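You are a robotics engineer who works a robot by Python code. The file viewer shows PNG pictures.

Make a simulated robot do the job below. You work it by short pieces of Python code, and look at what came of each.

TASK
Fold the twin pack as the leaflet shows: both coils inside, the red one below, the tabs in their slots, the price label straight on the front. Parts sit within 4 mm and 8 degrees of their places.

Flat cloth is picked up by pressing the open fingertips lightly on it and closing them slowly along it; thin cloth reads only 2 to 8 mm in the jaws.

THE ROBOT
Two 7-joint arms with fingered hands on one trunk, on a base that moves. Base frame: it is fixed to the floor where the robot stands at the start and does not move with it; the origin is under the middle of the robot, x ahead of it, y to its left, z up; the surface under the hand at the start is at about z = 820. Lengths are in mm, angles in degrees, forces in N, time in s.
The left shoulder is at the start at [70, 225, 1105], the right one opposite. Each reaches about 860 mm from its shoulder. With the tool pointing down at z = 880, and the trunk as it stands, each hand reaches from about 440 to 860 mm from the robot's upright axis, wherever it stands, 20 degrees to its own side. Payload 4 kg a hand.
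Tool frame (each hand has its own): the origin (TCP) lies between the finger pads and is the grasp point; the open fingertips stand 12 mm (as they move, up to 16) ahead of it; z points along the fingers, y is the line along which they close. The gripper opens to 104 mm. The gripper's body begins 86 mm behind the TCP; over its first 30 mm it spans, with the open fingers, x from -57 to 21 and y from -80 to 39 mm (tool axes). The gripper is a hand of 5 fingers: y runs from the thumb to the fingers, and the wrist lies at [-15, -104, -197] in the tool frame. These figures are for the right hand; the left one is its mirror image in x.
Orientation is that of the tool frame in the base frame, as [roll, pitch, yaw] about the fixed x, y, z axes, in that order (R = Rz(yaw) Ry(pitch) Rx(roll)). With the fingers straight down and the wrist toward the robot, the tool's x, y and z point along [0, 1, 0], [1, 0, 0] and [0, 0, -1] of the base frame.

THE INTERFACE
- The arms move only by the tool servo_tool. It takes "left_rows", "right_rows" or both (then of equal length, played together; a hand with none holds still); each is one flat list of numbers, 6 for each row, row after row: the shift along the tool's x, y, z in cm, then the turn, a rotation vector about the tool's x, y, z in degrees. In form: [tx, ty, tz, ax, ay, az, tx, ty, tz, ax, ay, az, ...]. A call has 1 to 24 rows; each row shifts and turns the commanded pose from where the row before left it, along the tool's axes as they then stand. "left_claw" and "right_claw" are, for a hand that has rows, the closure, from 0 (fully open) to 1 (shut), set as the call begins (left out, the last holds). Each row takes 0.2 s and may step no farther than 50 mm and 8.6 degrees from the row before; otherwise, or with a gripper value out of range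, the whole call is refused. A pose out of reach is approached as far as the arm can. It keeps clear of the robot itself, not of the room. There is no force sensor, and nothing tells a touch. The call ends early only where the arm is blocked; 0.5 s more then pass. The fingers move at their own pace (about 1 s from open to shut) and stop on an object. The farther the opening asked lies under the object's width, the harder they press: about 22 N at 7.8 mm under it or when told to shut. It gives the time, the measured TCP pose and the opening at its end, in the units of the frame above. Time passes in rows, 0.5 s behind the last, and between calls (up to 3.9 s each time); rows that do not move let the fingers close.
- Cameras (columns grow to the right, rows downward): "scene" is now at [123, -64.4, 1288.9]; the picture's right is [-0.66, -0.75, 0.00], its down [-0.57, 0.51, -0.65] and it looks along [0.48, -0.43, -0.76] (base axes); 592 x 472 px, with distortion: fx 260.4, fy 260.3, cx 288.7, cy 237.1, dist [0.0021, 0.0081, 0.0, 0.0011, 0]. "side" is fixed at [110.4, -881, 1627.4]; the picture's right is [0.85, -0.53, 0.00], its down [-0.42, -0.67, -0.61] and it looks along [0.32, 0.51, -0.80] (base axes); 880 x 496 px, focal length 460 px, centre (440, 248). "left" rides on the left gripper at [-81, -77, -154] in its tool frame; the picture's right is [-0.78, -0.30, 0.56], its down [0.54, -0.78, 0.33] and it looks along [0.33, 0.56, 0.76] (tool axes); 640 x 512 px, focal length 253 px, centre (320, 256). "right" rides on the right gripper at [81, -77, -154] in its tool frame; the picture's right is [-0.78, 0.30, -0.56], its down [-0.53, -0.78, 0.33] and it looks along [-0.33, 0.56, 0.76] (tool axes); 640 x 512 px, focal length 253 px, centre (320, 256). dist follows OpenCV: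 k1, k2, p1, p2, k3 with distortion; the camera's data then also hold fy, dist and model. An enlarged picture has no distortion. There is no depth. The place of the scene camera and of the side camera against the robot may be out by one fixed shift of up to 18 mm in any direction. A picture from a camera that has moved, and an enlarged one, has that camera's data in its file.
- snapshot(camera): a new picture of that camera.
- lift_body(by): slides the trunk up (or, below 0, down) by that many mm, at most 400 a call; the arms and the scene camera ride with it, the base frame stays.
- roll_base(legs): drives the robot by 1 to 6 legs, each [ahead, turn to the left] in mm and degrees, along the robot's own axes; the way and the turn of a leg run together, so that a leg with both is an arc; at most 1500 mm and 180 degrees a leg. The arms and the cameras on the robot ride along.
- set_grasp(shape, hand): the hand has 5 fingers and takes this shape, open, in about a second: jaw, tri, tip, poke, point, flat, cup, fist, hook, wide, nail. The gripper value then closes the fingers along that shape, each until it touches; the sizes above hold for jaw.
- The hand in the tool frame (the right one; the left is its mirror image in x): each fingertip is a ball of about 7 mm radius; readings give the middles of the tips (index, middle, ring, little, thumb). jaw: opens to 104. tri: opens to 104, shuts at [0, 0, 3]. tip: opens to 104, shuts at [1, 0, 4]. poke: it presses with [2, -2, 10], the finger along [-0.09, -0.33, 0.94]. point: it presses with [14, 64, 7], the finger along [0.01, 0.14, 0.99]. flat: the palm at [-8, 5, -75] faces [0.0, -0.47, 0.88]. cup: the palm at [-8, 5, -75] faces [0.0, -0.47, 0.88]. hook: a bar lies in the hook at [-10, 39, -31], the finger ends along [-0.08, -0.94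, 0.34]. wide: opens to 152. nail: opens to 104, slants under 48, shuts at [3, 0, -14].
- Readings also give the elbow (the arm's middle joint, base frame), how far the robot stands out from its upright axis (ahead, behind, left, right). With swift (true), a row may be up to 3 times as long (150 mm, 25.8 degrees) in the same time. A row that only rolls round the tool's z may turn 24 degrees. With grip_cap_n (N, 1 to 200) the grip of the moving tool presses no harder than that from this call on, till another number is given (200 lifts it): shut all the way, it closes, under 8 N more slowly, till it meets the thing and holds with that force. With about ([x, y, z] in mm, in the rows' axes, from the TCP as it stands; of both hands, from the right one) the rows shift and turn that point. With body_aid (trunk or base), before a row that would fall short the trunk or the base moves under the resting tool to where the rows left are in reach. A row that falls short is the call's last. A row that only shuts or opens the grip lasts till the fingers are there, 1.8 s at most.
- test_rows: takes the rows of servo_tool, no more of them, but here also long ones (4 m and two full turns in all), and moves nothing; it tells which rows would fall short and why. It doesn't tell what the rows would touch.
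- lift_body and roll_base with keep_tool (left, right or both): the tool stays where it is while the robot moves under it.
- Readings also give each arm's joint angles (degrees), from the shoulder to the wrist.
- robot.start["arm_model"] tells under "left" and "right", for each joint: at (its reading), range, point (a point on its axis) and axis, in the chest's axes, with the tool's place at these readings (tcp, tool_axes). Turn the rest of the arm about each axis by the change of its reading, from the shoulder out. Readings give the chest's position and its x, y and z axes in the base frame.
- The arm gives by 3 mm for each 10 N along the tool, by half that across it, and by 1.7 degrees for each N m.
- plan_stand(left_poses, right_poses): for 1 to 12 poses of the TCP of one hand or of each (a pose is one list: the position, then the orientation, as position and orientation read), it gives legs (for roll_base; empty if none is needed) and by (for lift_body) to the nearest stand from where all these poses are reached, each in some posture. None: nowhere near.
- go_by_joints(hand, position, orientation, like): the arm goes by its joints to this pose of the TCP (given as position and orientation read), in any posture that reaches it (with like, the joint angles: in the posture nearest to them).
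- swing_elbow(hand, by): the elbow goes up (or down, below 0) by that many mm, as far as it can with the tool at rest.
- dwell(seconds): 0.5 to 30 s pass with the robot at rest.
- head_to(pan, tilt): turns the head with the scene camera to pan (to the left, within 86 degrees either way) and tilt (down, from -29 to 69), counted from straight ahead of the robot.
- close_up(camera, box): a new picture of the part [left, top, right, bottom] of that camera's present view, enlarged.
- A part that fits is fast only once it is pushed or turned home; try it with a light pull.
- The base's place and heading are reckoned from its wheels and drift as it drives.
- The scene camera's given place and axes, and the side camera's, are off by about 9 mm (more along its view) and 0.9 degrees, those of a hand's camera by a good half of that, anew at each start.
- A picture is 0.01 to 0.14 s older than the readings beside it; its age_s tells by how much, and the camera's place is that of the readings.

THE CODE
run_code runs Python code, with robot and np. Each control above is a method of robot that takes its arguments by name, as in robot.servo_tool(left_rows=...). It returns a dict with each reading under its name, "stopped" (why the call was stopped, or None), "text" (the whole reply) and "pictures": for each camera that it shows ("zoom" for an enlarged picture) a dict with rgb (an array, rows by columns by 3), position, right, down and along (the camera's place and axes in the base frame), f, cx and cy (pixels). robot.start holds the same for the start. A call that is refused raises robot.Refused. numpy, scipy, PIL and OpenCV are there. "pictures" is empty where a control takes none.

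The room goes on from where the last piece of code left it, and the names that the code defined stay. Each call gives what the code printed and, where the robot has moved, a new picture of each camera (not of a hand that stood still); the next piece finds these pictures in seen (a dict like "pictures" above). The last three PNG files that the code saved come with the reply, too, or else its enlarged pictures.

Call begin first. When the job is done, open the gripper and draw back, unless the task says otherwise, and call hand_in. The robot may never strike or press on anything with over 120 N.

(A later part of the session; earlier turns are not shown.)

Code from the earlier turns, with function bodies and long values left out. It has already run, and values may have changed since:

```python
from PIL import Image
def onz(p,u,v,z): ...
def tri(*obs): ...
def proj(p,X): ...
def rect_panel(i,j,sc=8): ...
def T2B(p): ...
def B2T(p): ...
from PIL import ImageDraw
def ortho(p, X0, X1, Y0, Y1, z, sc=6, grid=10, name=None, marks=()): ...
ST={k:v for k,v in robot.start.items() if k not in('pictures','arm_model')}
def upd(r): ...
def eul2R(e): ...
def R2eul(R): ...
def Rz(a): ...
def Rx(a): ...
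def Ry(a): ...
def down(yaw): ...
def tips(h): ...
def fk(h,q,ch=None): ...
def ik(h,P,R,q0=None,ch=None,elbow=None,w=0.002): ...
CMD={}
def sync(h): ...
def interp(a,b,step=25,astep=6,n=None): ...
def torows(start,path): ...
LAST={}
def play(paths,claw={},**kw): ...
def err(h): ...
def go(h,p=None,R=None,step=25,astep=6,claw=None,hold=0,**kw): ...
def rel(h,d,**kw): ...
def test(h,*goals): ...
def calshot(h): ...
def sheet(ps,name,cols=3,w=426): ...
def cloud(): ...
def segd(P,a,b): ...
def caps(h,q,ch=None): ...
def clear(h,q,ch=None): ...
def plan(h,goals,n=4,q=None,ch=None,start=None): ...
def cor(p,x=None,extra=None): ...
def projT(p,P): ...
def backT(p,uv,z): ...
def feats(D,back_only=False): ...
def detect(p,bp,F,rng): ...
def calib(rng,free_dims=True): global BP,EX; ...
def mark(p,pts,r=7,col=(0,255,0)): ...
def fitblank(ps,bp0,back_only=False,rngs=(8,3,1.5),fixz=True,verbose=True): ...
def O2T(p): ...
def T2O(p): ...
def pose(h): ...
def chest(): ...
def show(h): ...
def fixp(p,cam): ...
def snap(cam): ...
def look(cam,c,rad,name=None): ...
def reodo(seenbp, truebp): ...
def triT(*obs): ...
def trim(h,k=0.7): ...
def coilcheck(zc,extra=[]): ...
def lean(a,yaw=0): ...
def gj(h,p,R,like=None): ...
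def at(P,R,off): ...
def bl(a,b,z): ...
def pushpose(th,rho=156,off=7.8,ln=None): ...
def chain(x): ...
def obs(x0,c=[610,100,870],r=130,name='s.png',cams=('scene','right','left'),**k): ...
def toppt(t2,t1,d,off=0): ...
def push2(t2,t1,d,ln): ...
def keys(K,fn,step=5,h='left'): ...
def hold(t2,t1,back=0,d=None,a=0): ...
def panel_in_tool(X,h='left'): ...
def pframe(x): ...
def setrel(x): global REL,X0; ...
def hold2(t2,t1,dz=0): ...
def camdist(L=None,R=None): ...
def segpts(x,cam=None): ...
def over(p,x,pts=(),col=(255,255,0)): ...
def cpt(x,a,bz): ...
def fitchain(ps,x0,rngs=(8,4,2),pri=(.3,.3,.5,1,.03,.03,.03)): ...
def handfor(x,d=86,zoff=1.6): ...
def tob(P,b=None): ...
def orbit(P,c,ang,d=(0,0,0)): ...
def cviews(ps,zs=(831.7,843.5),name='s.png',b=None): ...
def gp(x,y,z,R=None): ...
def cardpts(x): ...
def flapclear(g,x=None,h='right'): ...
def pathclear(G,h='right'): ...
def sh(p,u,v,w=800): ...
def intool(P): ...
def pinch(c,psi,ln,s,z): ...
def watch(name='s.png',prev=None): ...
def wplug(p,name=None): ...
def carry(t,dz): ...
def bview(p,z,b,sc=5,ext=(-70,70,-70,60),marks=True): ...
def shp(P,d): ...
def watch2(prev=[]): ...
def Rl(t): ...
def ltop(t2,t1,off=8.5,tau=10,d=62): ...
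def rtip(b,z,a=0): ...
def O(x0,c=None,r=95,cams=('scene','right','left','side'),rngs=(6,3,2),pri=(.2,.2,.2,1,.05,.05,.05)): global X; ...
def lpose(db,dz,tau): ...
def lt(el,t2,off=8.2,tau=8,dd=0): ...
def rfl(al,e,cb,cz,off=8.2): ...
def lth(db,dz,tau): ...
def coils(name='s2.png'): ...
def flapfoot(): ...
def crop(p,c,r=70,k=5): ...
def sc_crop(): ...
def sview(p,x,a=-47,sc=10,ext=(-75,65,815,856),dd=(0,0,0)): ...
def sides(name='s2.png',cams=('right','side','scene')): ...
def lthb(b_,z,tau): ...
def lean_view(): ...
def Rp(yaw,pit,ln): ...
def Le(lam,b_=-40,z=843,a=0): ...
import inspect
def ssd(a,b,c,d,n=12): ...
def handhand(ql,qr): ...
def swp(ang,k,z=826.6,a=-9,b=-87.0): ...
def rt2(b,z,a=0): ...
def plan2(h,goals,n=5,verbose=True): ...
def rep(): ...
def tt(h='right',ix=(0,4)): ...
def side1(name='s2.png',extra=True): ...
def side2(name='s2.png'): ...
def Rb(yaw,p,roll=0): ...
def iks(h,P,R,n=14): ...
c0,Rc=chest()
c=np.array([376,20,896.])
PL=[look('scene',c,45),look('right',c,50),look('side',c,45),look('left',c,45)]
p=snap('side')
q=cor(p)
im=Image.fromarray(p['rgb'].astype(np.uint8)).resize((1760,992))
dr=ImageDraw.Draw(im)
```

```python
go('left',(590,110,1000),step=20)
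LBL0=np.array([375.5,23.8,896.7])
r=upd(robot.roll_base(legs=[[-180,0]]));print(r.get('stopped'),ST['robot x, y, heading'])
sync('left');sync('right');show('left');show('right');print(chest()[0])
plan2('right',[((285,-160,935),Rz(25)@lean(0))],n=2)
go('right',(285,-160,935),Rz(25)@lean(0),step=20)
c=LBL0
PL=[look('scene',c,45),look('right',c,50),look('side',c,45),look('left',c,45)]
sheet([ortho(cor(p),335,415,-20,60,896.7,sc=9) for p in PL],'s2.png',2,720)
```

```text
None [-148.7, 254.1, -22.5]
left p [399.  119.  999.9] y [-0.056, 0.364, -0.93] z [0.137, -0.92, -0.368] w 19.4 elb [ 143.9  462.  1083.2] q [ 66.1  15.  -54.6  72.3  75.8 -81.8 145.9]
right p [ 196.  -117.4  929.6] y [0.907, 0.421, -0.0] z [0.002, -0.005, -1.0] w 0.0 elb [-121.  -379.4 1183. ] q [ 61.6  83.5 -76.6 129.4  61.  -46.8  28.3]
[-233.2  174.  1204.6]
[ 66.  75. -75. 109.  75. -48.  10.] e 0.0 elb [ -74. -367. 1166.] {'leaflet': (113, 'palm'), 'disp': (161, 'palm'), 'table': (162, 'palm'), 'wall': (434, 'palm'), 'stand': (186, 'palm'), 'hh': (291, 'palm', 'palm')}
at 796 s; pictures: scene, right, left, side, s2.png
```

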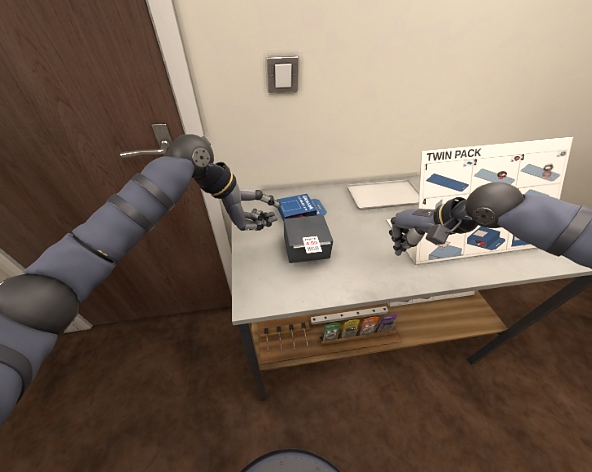

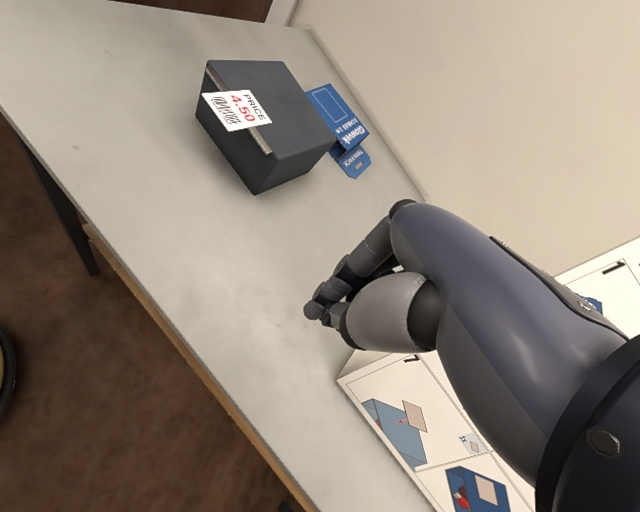

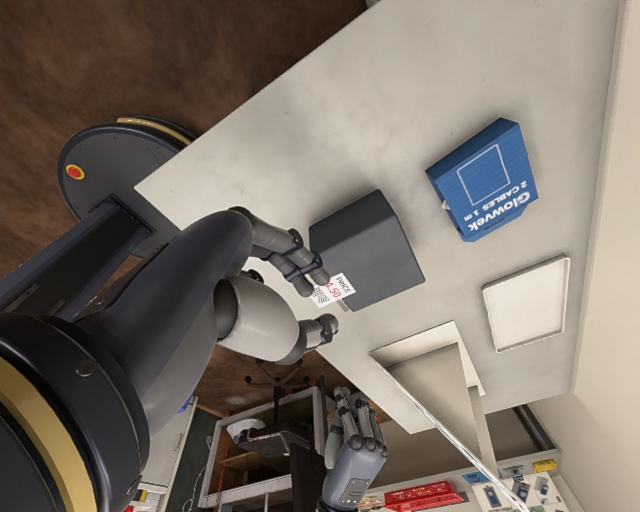

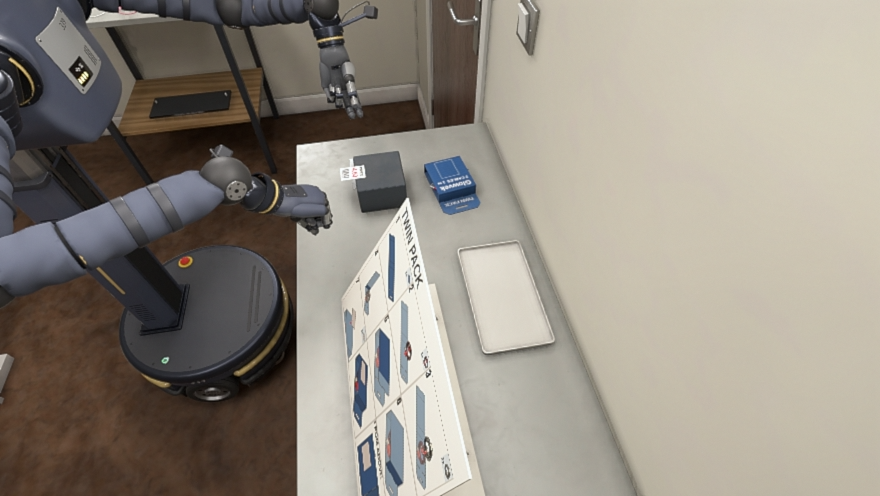

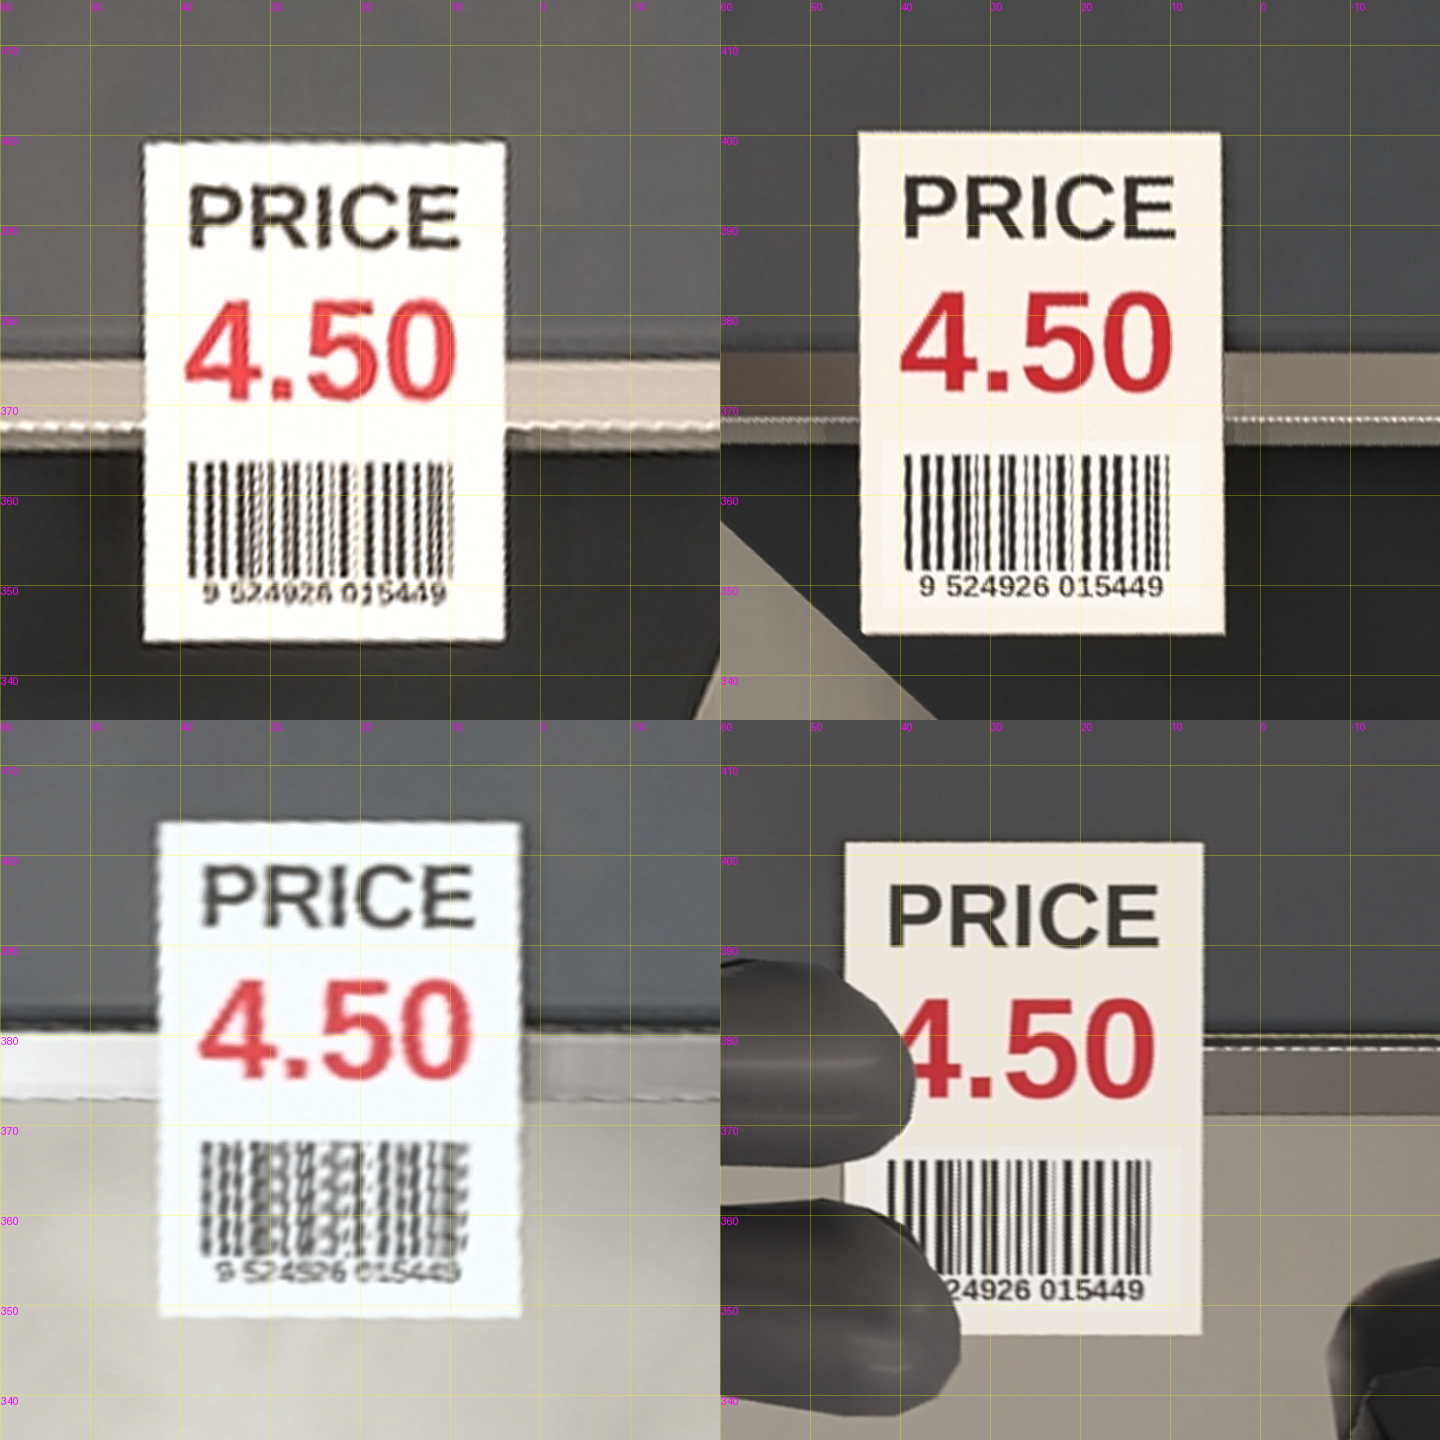

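```python
reodo([372.7,24.7,0],[375.5,23.8,0])
Pa=(np.array([250,190,1100.]),Rb(-70,20))
qa=plan('left',[Pa],n=3)
Pb=(np.array([280,120,1060.]),Rb(-30,5))
for o in iks('left',*Pb,n=12)[:8]: print(o)
qb,e,_=ik('left',*Pb,np.array([75,5,-100,80,-130,70,60.]));print(np.round(qb),e)
w={}
for s in np.linspace(0,1,13):
    q=qa+(qb-qa)*s;p,R,pts=fk('left',q);c=clear('left',q);print(p.round(),(p+R@[-81,-77,-154]).round(),c['disp'][0],c['table'][0],c['wall'][0],handhand(q,ST['right_joint angles'])[0])
plan('left',[((300,60,960),Rb(-15,0)),((310,24,900),Rb(0,0)),((352,24,896),Rb(0,0))],q=qb,start=Pb,n=3)
```

```text
odo yaw 0.4 t [ 0.9 -4.1  0. ]
[  45.   16.  -22.  120.   65. -113.  170.] e 18.6 elb [ 88. 475. 994.] {'leaflet': (463, 'palm'), 'disp': (187, 'palm'), 'table': (201, 'palm'), 'wall': (314, 'cam'), 'stand': (507, 'palm')}
(19, array([ 106.,   21., -109.,  125., -138.,   64.,   94.]), array([ 153.,  491., 1283.]), array([ 110.,  201., 1181.]))
(19, array([  78.,   24.,  -83.,  125., -143.,   82.,   72.]), array([ 152.,  506., 1143.]), array([ 110.,  201., 1181.]))
(19, array([  89.,   24.,  -94.,  125., -140.,   75.,   80.]), array([ 157.,  507., 1197.]), array([ 110.,  201., 1181.]))
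(19, array([  97.,   23., -101.,  125.,   41.,  -70.,  -94.]), array([ 157.,  503., 1237.]), array([ 110.,  201., 1181.]))
(19, array([  70.,   22.,  -75.,  125.,   33.,  -86., -115.]), array([ 142.,  499., 1100.]), array([ 110.,  201., 1181.]))
(2, array([  43.,    9.,  -51.,  125., -162.,  100.,   38.]), array([ 80., 430., 974.]), array([ 110.,  201., 1181.]))
[  83.   24.  -88.  125. -142.   79.   75.] 7.082137897883012e-05
[ 257.  192. 1094.] [ 295.  334. 1215.] 293 258 422 322
[ 315.  172. 1145.] [ 294.  319. 1264.] 281 268 440 308
[ 349.  159. 1214.] [ 271.  301. 1313.] 303 273 424 313
[ 347.  143. 1289.] [ 226.  276. 1352.] 349 280 420 322
[ 307.  118. 1351.] [ 165.  244. 1366.] 396 288 440 315
[ 242.   83. 1381.] [ 104.  209. 1347.] 395 297 489 302
[ 171.   43. 1368.] [  58.  179. 1296.] 392 307 515 282
[ 115.    8. 1314.] [  41.  161. 1228.] 388 318 511 256
[  90.  -11. 1234.] [  56.  162. 1162.] 384 323 508 209
[ 104.   -8. 1149.] [  94.  179. 1116.] 339 295 506 169
[ 152.   18. 1082.] [ 141.  207. 1100.] 305 264 506 148
[ 217.   63. 1050.] [ 178.  237. 1116.] 258 233 507 160
[ 280.  120. 1060.] [ 193.  263. 1150.] 218 207 509 201
[  74.    5. -101.  105. -162.   85.   95.] e 0.0 elb [ 163.  398. 1110.] {'leaflet': (332, 'palm'), 'disp': (137, 'palm'), 'table': (98, 'palm'), 'wall': (492, 'upper'), 'stand': (341, 'palm')}
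[  68.  -11. -105.   81. -162.   89.  106.] e 0.0 elb [ 140.  308. 1082.] {'leaflet': (261, 'palm'), 'disp': (115, 'palm'), 'table': (37, 'palm'), 'wall': (494, 'upper'), 'stand': (266, 'palm')}
[  69.  -11. -105.   74. -161.   82.  103.] e 0.0 elb [ 141.  307. 1086.] {'leaflet': (247, 'palm'), 'disp': (73, 'palm'), 'table': (32, 'palm'), 'wall': (468, 'palm'), 'stand': (253, 'palm')}
at 796 s; pictures: none, as the robot has not moved
```

```python
Pa=(np.array([400,150,1070.]),Rb(-70,20))
qa=plan('left',[Pa],n=3)
Pb=(np.array([420,130,1070.]),Rb(-45,10))
qb,e,_=ik('left',*Pb,np.array([80,10,-100,80,-125,60,40.]));print(np.round(qb),e)
for s in np.linspace(0,1,9):
    q=qa+(qb-qa)*s;p,R,pts=fk('left',q);c=clear('left',q);print(p.round(),(p+R@[-81,-77,-154]).round(),c['disp'][0],c['table'][0],c['wall'][0],handhand(q,ST['right_joint angles'])[0])
q=plan('left',[((330,70,990),Rb(-25,5)),((310,24,900),Rb(0,0)),((352,24,896),Rb(0,0))],q=qb,start=Pb,n=3)
```

```text
[ 69.  21. -51.  84.  75. -85. 163.] e 0.0 elb [ 145.  493. 1103.] {'leaflet': (441, 'palm'), 'disp': (163, 'palm'), 'table': (191, 'palm'), 'wall': (272, 'cam'), 'stand': (490, 'palm')}
[  88.   27.  -87.   94. -111.   53.   29.] 5.518650633453141e-05
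[ 400.  150. 1070.] [ 436.  289. 1195.] 210 236 298 313
[ 473.  153. 1119.] [ 432.  268. 1265.] 237 267 295 342
[ 503.  145. 1188.] [ 386.  227. 1314.] 294 333 268 349
[ 488.  117. 1245.] [ 319.  178. 1309.] 327 340 278 331
[ 446.   79. 1264.] [ 270.  150. 1248.] 330 342 326 262
[ 404.   48. 1237.] [ 266.  160. 1169.] 274 317 384 240
[ 381.   42. 1177.] [ 302.  205. 1119.] 236 267 409 201
[ 388.   70. 1112.] [ 350.  256. 1125.] 205 268 360 201
[ 420.  130. 1070.] [ 379.  285. 1173.] 175 221 338 270
[  74.   13.  -91.  107. -152.   75.   76.] e 0.0 elb [ 161.  446. 1116.] {'leaflet': (351, 'palm'), 'disp': (127, 'palm'), 'table': (133, 'palm'), 'wall': (382, 'cam'), 'stand': (370, 'palm')}
[  68.  -11. -105.   81. -162.   89.  106.] e 0.0 elb [ 140.  308. 1082.] {'leaflet': (261, 'palm'), 'disp': (114, 'palm'), 'table': (37, 'palm'), 'wall': (496, 'upper'), 'stand': (266, 'palm')}
[  69.  -11. -105.   74. -161.   82.  103.] e 0.0 elb [ 141.  307. 1086.] {'leaflet': (247, 'palm'), 'disp': (73, 'palm'), 'table': (32, 'palm'), 'wall': (468, 'palm'), 'stand': (253, 'palm')}
at 796 s; pictures: none, as the robot has not moved
```

```python
go('left',*Pa,step=20,astep=4)
try:
    r=gj('left',*Pb,like=qb);print(r.get('stopped'))
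except robot.Refused as e: print('refused',e)
show('left');print(tt('left',(0,1,4)))
```

```text
None
left p [ 420.1  130.  1070.3] y [-0.12, 0.121, -0.985] z [0.694, -0.699, -0.17] w 19.4 elb [ 152.1  525.1 1197.1] q [  88.3   27.2  -87.5   94.4 -111.1   52.9   29.5]
[[-8.0, 18.1, 3.0], [9.2, 17.1, 3.6], [-0.1, -18.3, 3.8]]
at 804 s; pictures: scene, left, side
```

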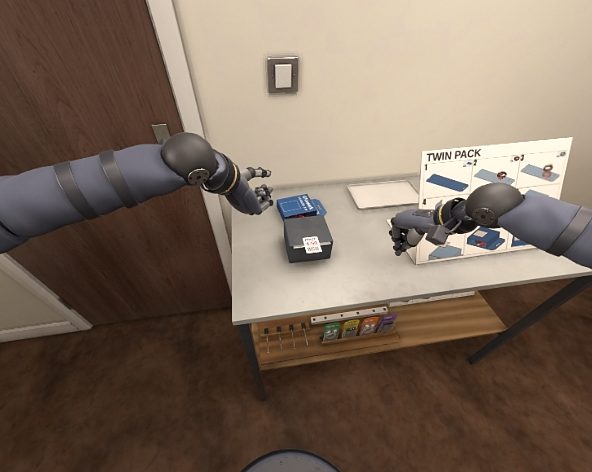

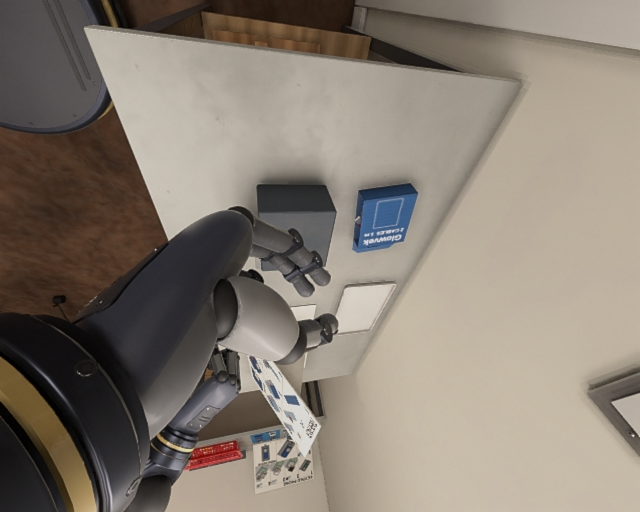

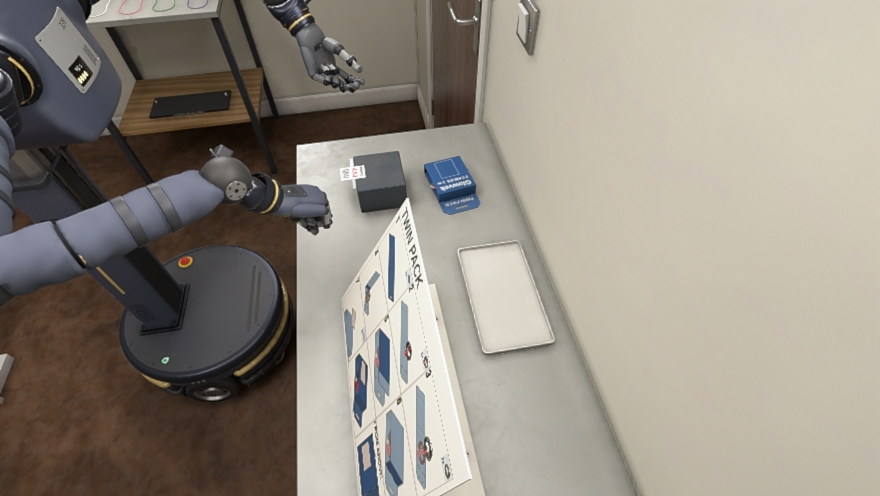

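```python
G3=[((335,70,990),Rb(-25,5)),((318,30,930),Rb(-6,1)),((322,23.8,896.5),Rb(0,0))]
print(test('left',*[(np.array(g[0],float),g[1]) for g in G3]))
for g in G3:
    go('left',*g,step=15,astep=4);print(np.round(ST['left_joint angles']),err('left'),handhand(ST['left_joint angles'],ST['right_joint angles']))
show('left');print(tips('left').round(1))
def lviews(c,r=45,name='s.png',cams=('scene','right','side','left'),pts=None):
    PL=[look(k,c,r) for k in cams];LAST['pl']=PL;ims=[]
    for p in PL:
        im=Image.fromarray(p['rgb'].astype(np.uint8));dr=ImageDraw.Draw(im);q=cor(p)
        if pts is not None:
            uv=projT(q,pts);dr.line([tuple(u) for u in uv]+[tuple(uv[0])],fill=(0,255,0),width=1)
        ims.append(im)
    sheet(ims,name,2,850)
def lrect(c,R): return c+np.array([[27.5,20,0],[27.5,-20,0],[-27.5,-20,0],[-27.5,20,0]])@R.T
LB=(np.array([375.5,23.8,896.5]),np.eye(3))
lviews([350,24,896],50,pts=lrect(*LB))
```

```text
every row is in reach
left fingertips at the last pose, as now bent (base frame): [[314.0, -86.0, 878.0], [308.0, -102.0, 879.0], [247.0, -95.0, 903.0], [236.0, -103.0, 904.0], [310.0, -93.0, 914.0]]
[  76.   13.  -93.  106. -151.   74.   77.] (array([ 2.4, -0.1, -0. ]), array([ 0.1, -0.2,  0.2])) (155, 'wrist', 'cam')
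[  68.   -5.  -99.   89. -164.   88.   96.] (array([ 0.3, -0.1,  0.7]), array([ 0.2, -0. ,  0.1])) (91, 'fore', 'cam')
[  66.  -11. -103.   78. -164.   87.  103.] (array([-0.5, -1.9,  0.4]), array([0.2, 0.2, 0.5])) (81, 'fore', 'cam')
left p [321.5  21.9 896.9] y [-0.004, 0.003, -1.0] z [1.0, 0.009, -0.003] w 19.4 elb [ 132.9  305.8 1074.5] q [  66.3  -11.3 -103.3   78.2 -164.    87.4  103.2]
[[324.4  30.  878.8]
 [325.1  12.8 879.8]
 [266.4  -3.4 904.1]
 [259.6 -15.2 904.5]
 [325.4  22.  915.2]]
at 812 s; pictures: scene, left, side, s.png
```

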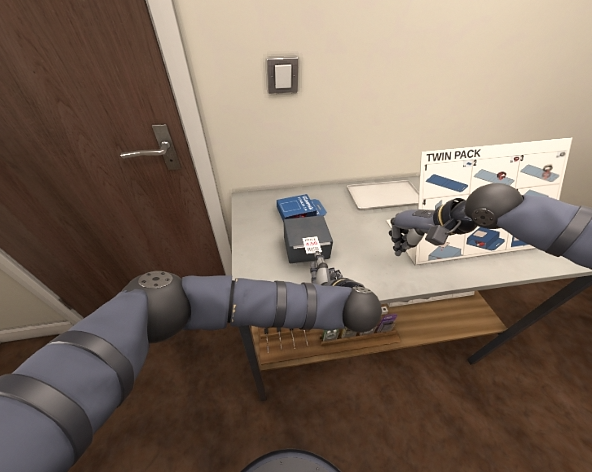

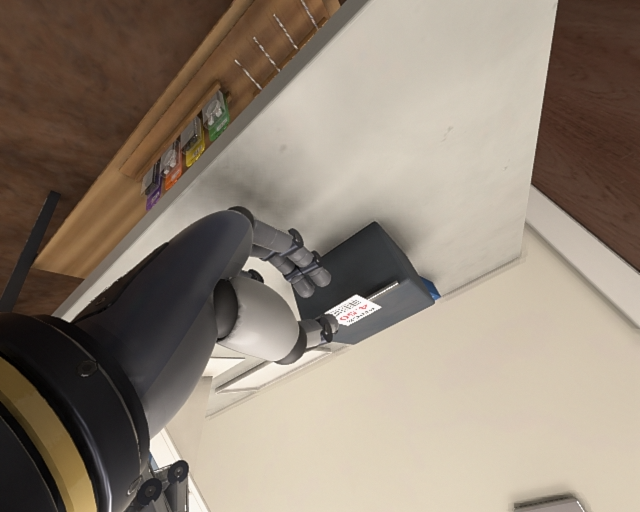

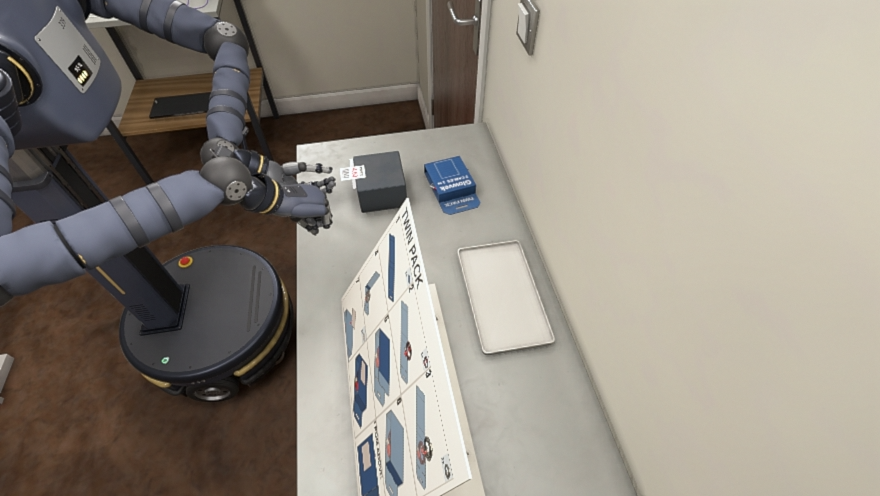

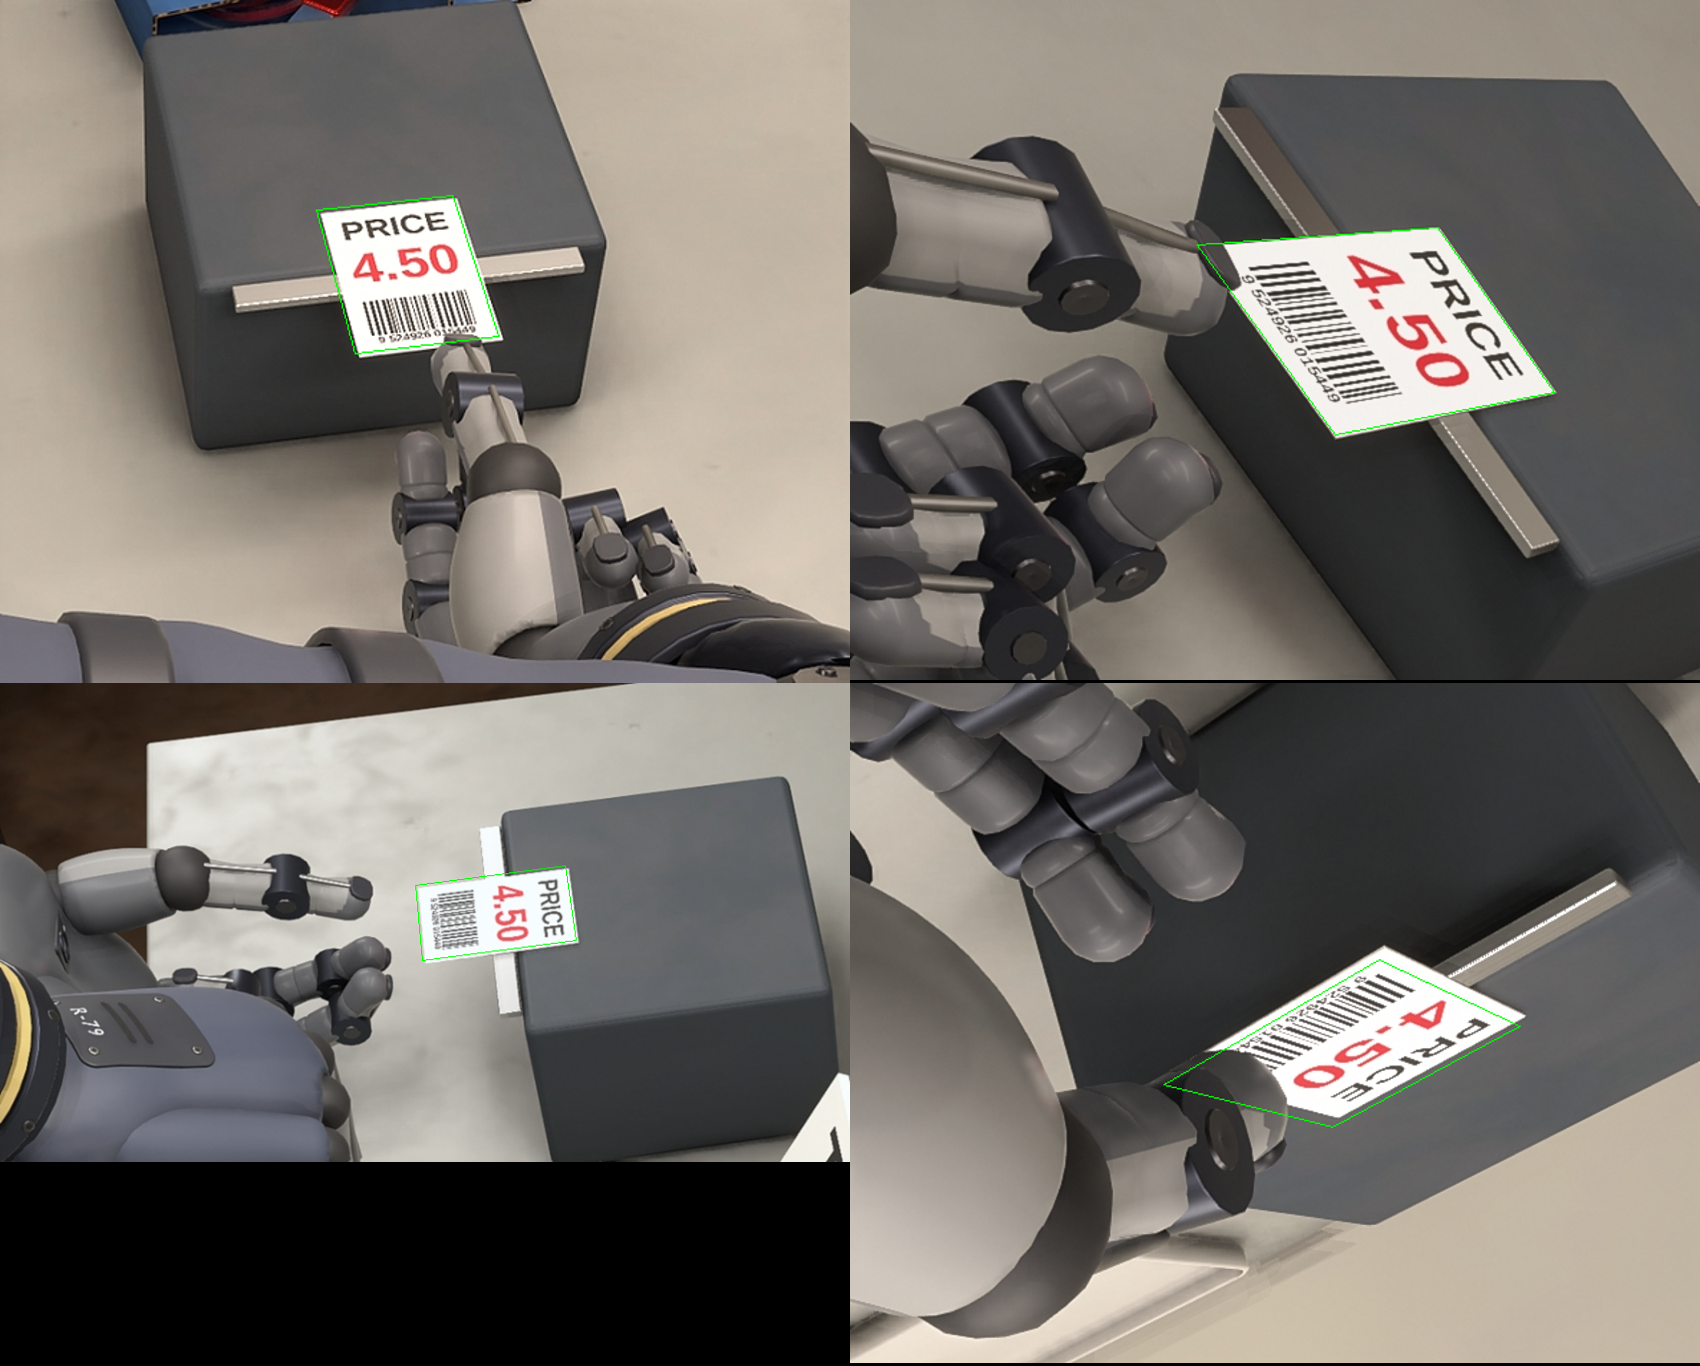

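```python
keep=CMD['left']
r=upd(robot.swing_elbow(hand='left',by=55));sync('left');show('left')
go('left',(335,24.5,895.6),Rb(0,0),step=6)
go('left',(352.5,24.5,895.6),Rb(0,0),step=4,hold=1)
show('left');print(err('left'),tips('left')[[0,1,4]].round(1))
lviews([360,24,896],36,pts=lrect(*LB))
```

```text
left p [321.2  21.6 897. ] y [-0.004, 0.003, -1.0] z [1.0, 0.005, -0.003] w 19.4 elb [ 149.5  287.8 1130. ] q [  77.6  -15.1 -115.6   78.5 -150.5   82.8  114.4]
left p [352.8  25.9 893.4] y [0.002, 0.003, -1.0] z [1.0, -0.002, 0.002] w 19.4 elb [ 142.5  313.1 1087.1] q [  69.1  -11.  -104.9   74.1 -161.4   81.9  102.9]
(array([ 0.3,  1.4, -2.2]), array([ 0.2, -0.1, -0.1])) [[355.9  34.  875.3]
 [356.5  16.8 876.3]
 [356.6  26.  911.7]]
at 818 s; pictures: scene, left, side, s.png
```

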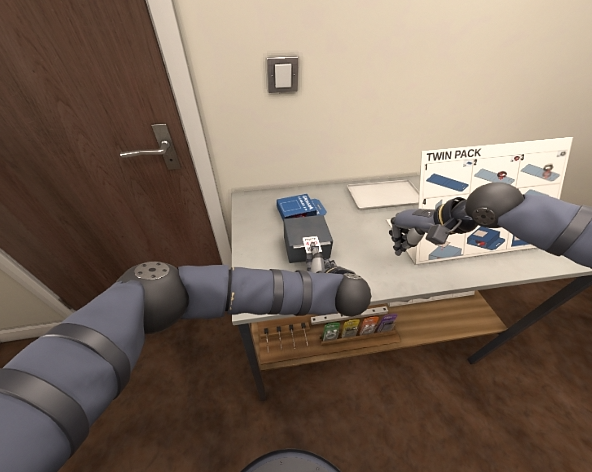

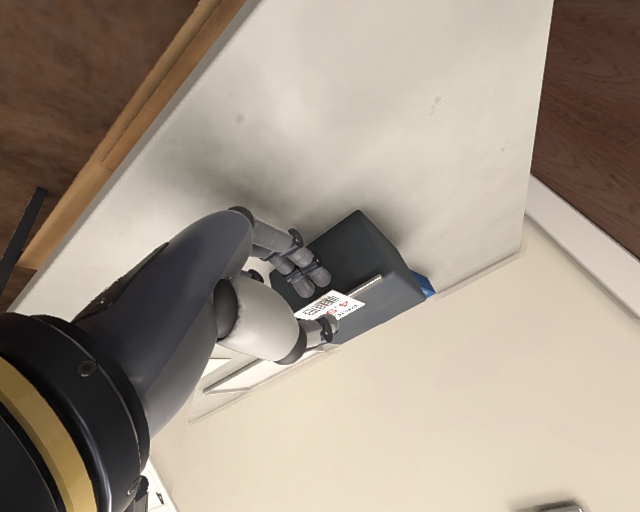

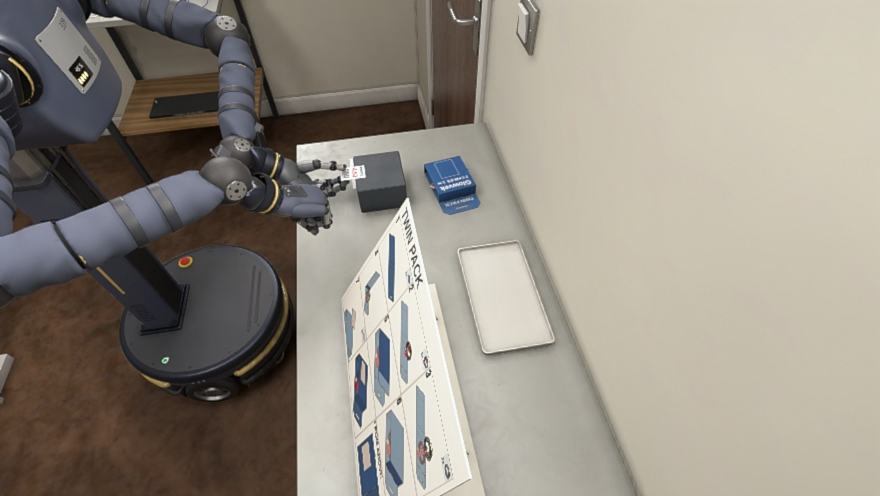

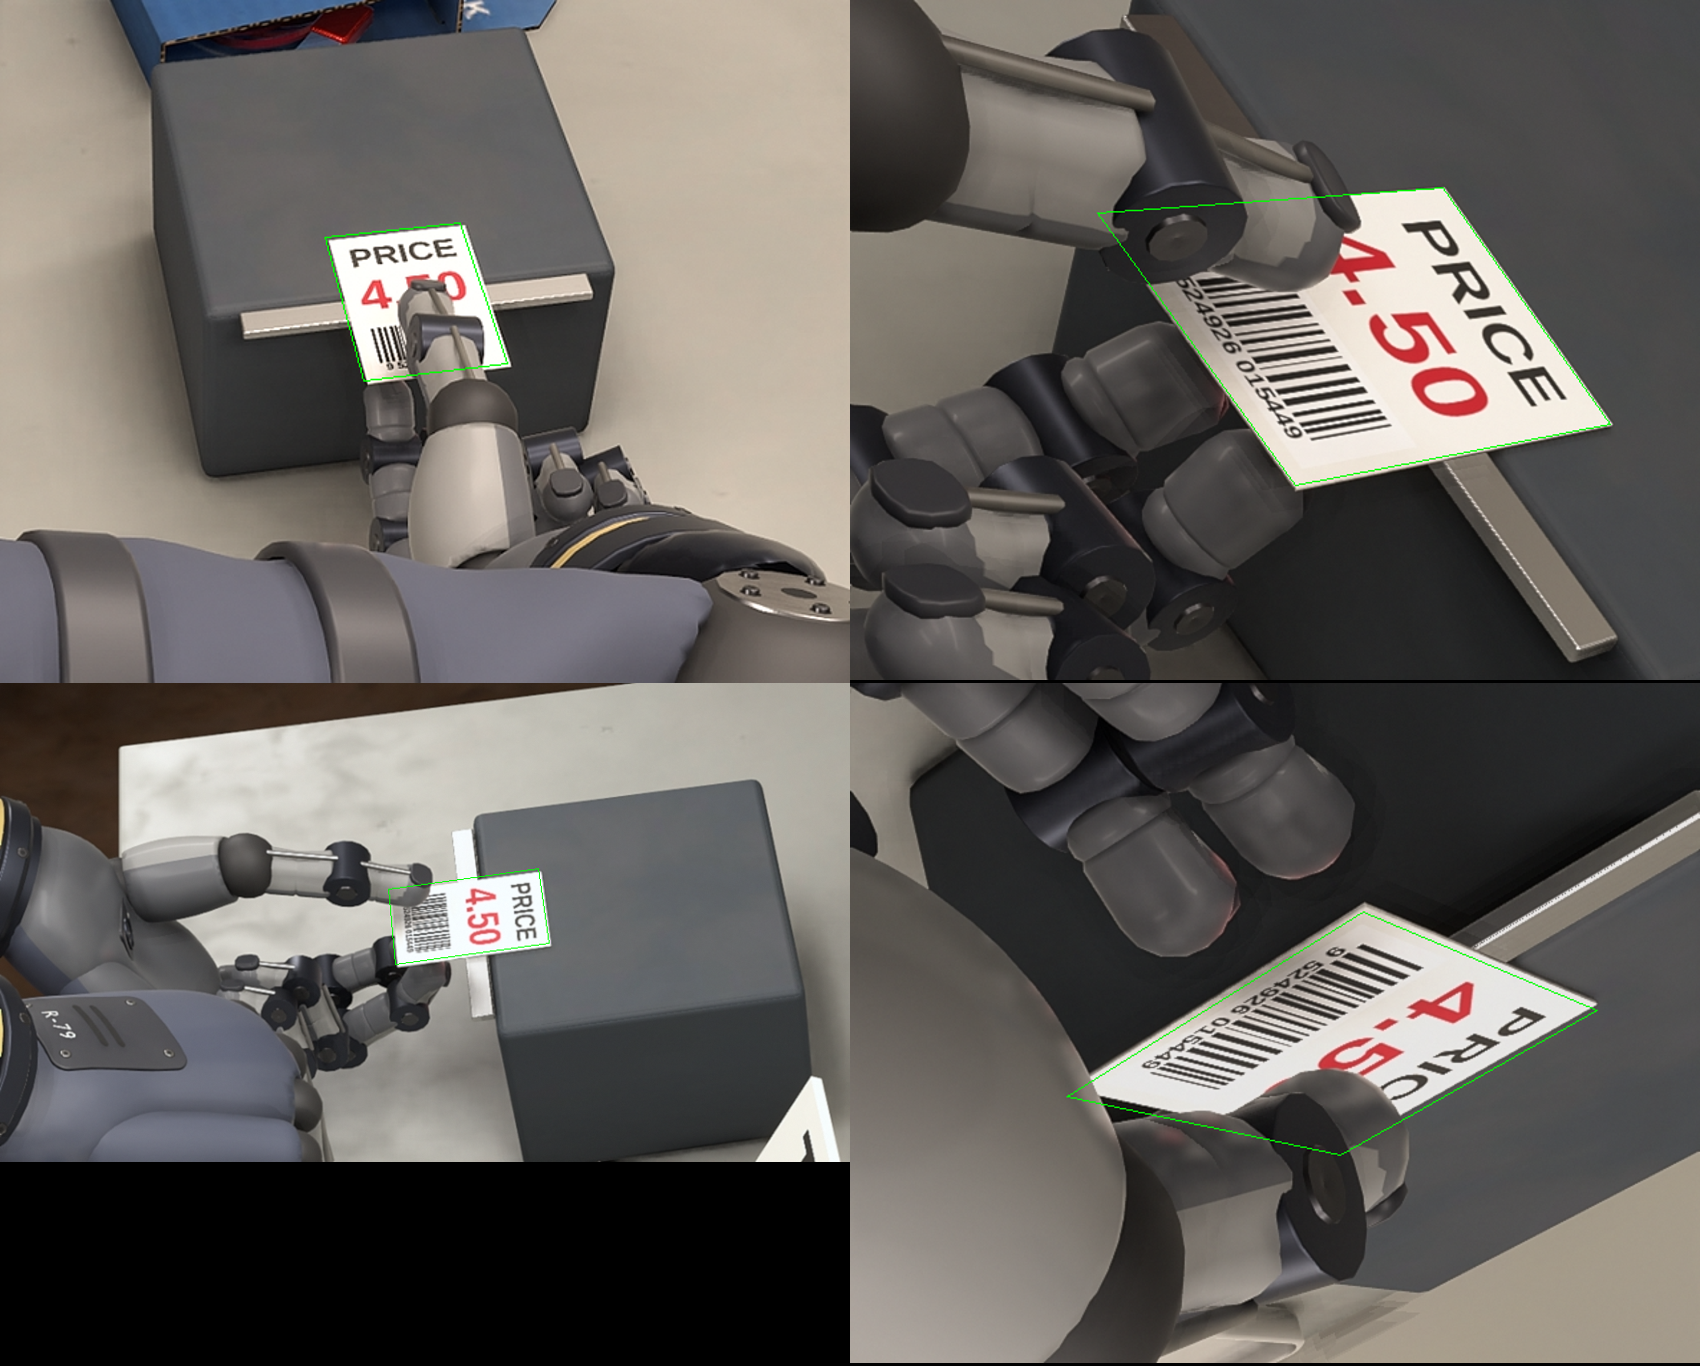

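```python
go('left',(352.3,23.4,897.8),Rb(0,0),step=1.2,hold=1)
print(pose('left')[0].round(1))
go('left',claw=0.925,hold=4,grip_cap_n=6)
show('left');print(err('left'),tips('left')[[0,1,4]].round(1))
lviews([360,24,896],30,pts=lrect(*LB))
```

```text
[352.4  24.9 896. ]
left p [352.3  25.  895.8] y [0.003, 0.003, -1.0] z [1.0, -0.0, 0.003] w 8.3 elb [ 139.9  310.5 1074.5] q [  67.   -10.6 -102.1   74.2 -163.9   82.8  100.5]
(array([-0. ,  1.6, -2. ]), array([ 0.2, -0.2, -0. ])) [[356.3  33.7 885.5]
 [355.6  16.7 885.4]
 [355.5  25.1 907.6]]
at 823 s; pictures: scene, left, side, s.png
```

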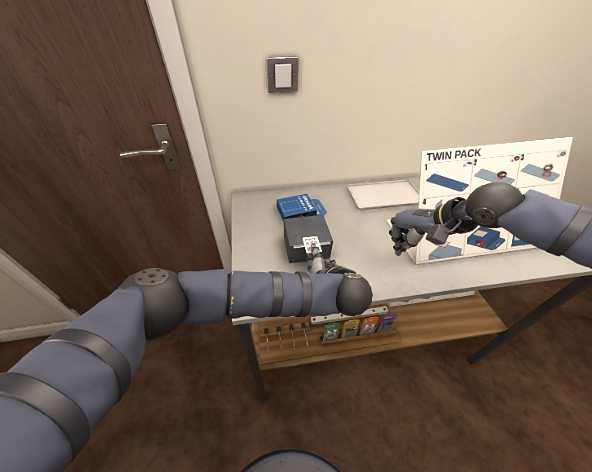

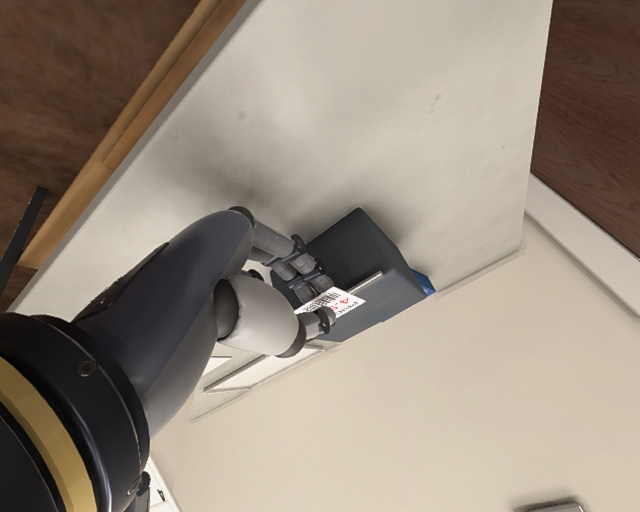

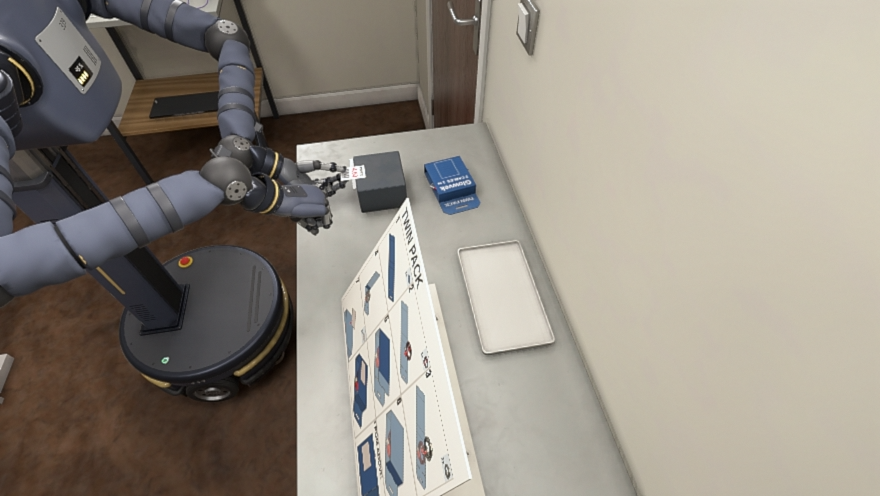

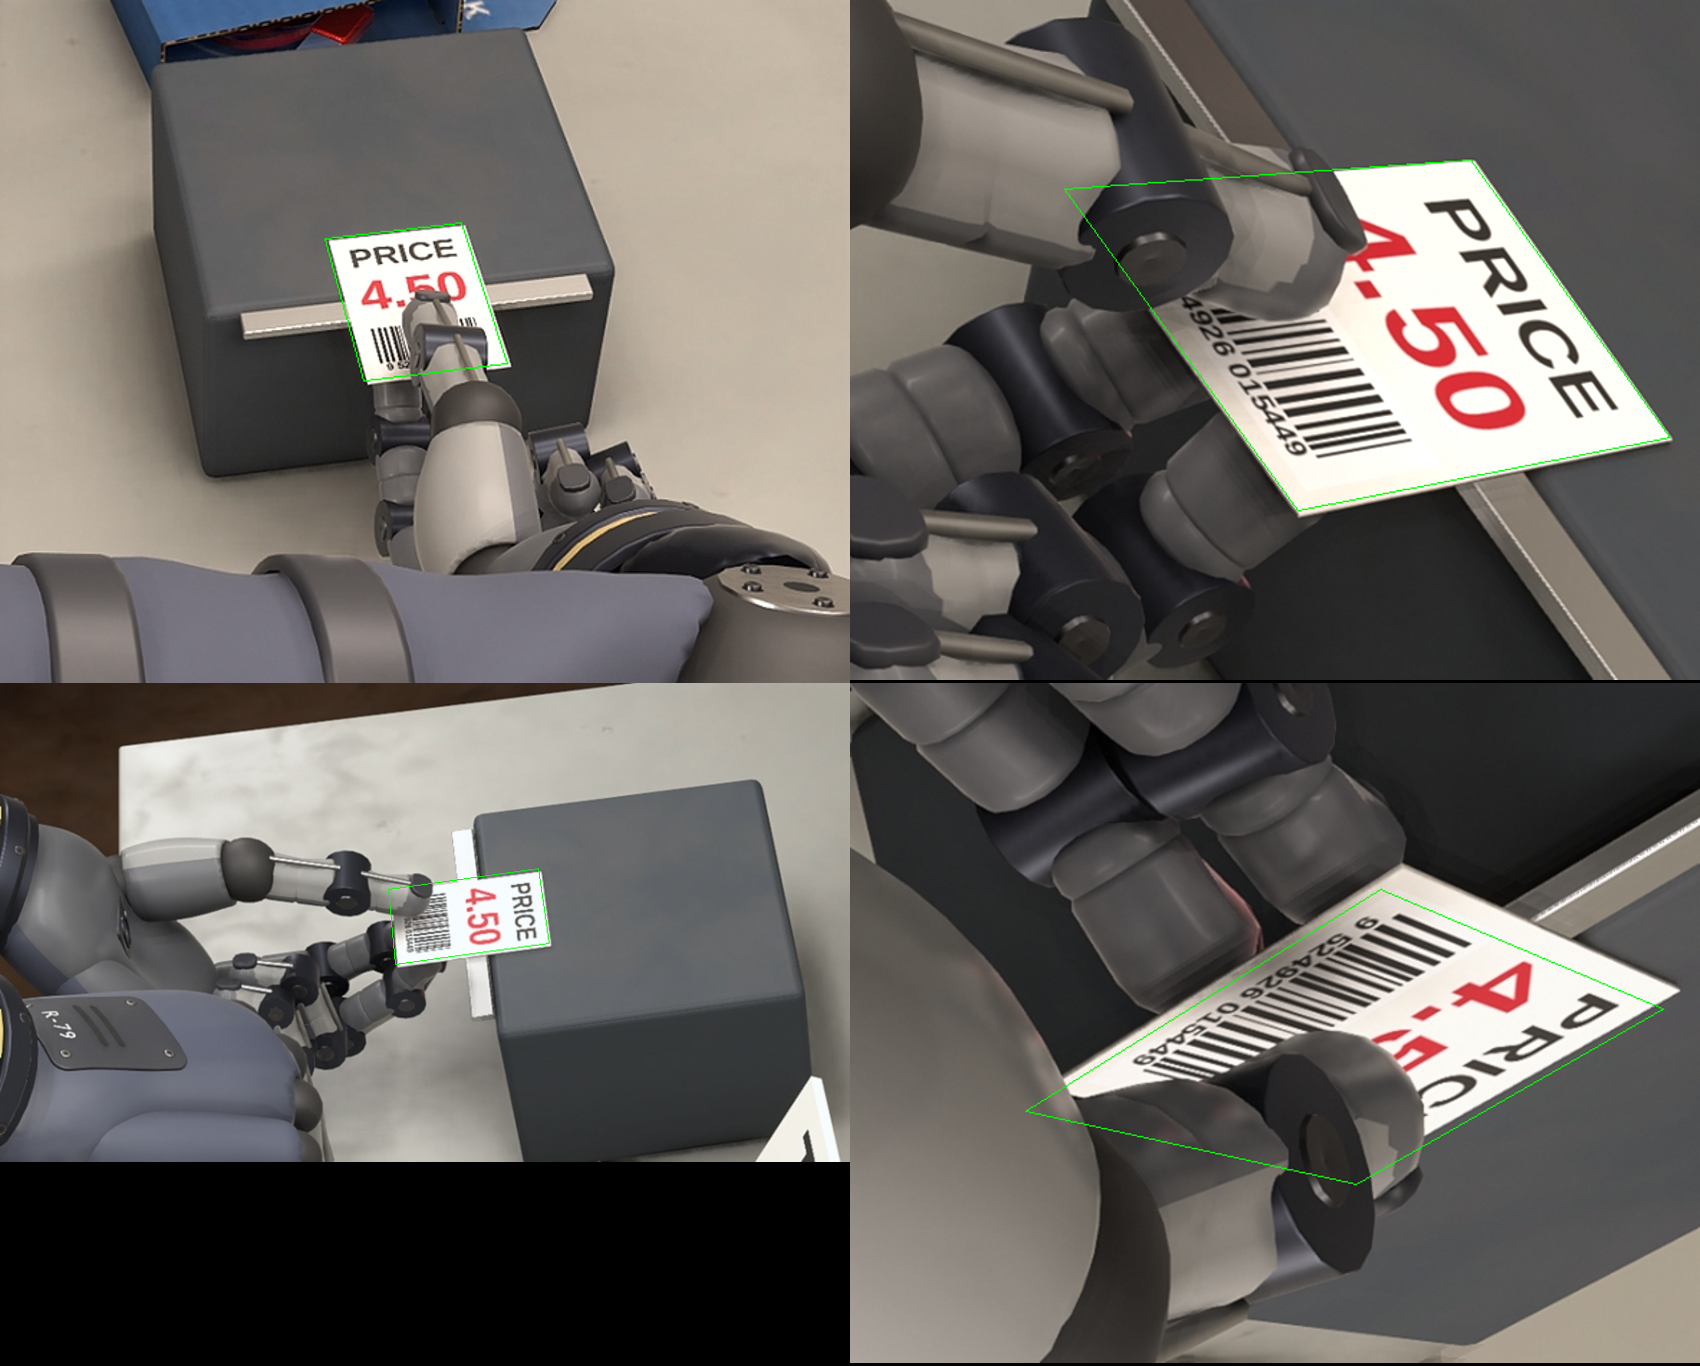

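```python
go('left',claw=1,hold=6,grip_cap_n=7)
show('left');print(err('left'),tips('left')[[0,1,4]].round(1),tt('left',(0,1,4)))
lviews([362,24,896],32,pts=lrect(*LB))
```

```text
left p [352.3  25.  895.8] y [0.003, 0.003, -1.0] z [1.0, -0.002, 0.003] w 0.0 elb [ 139.9  310.5 1074.5] q [  67.   -10.6 -102.1   74.2 -163.9   82.8  100.5]
(array([-0. ,  1.6, -2. ]), array([ 0.2, -0.2, -0.1])) [[356.1  33.8 889. ]
 [356.2  15.8 890.2]
 [355.3  24.8 902. ]] [[-8.8, 6.8, 3.8], [9.2, 5.6, 3.9], [0.1, -6.2, 3.1]]
at 828 s; pictures: scene, left, side, s.png
```

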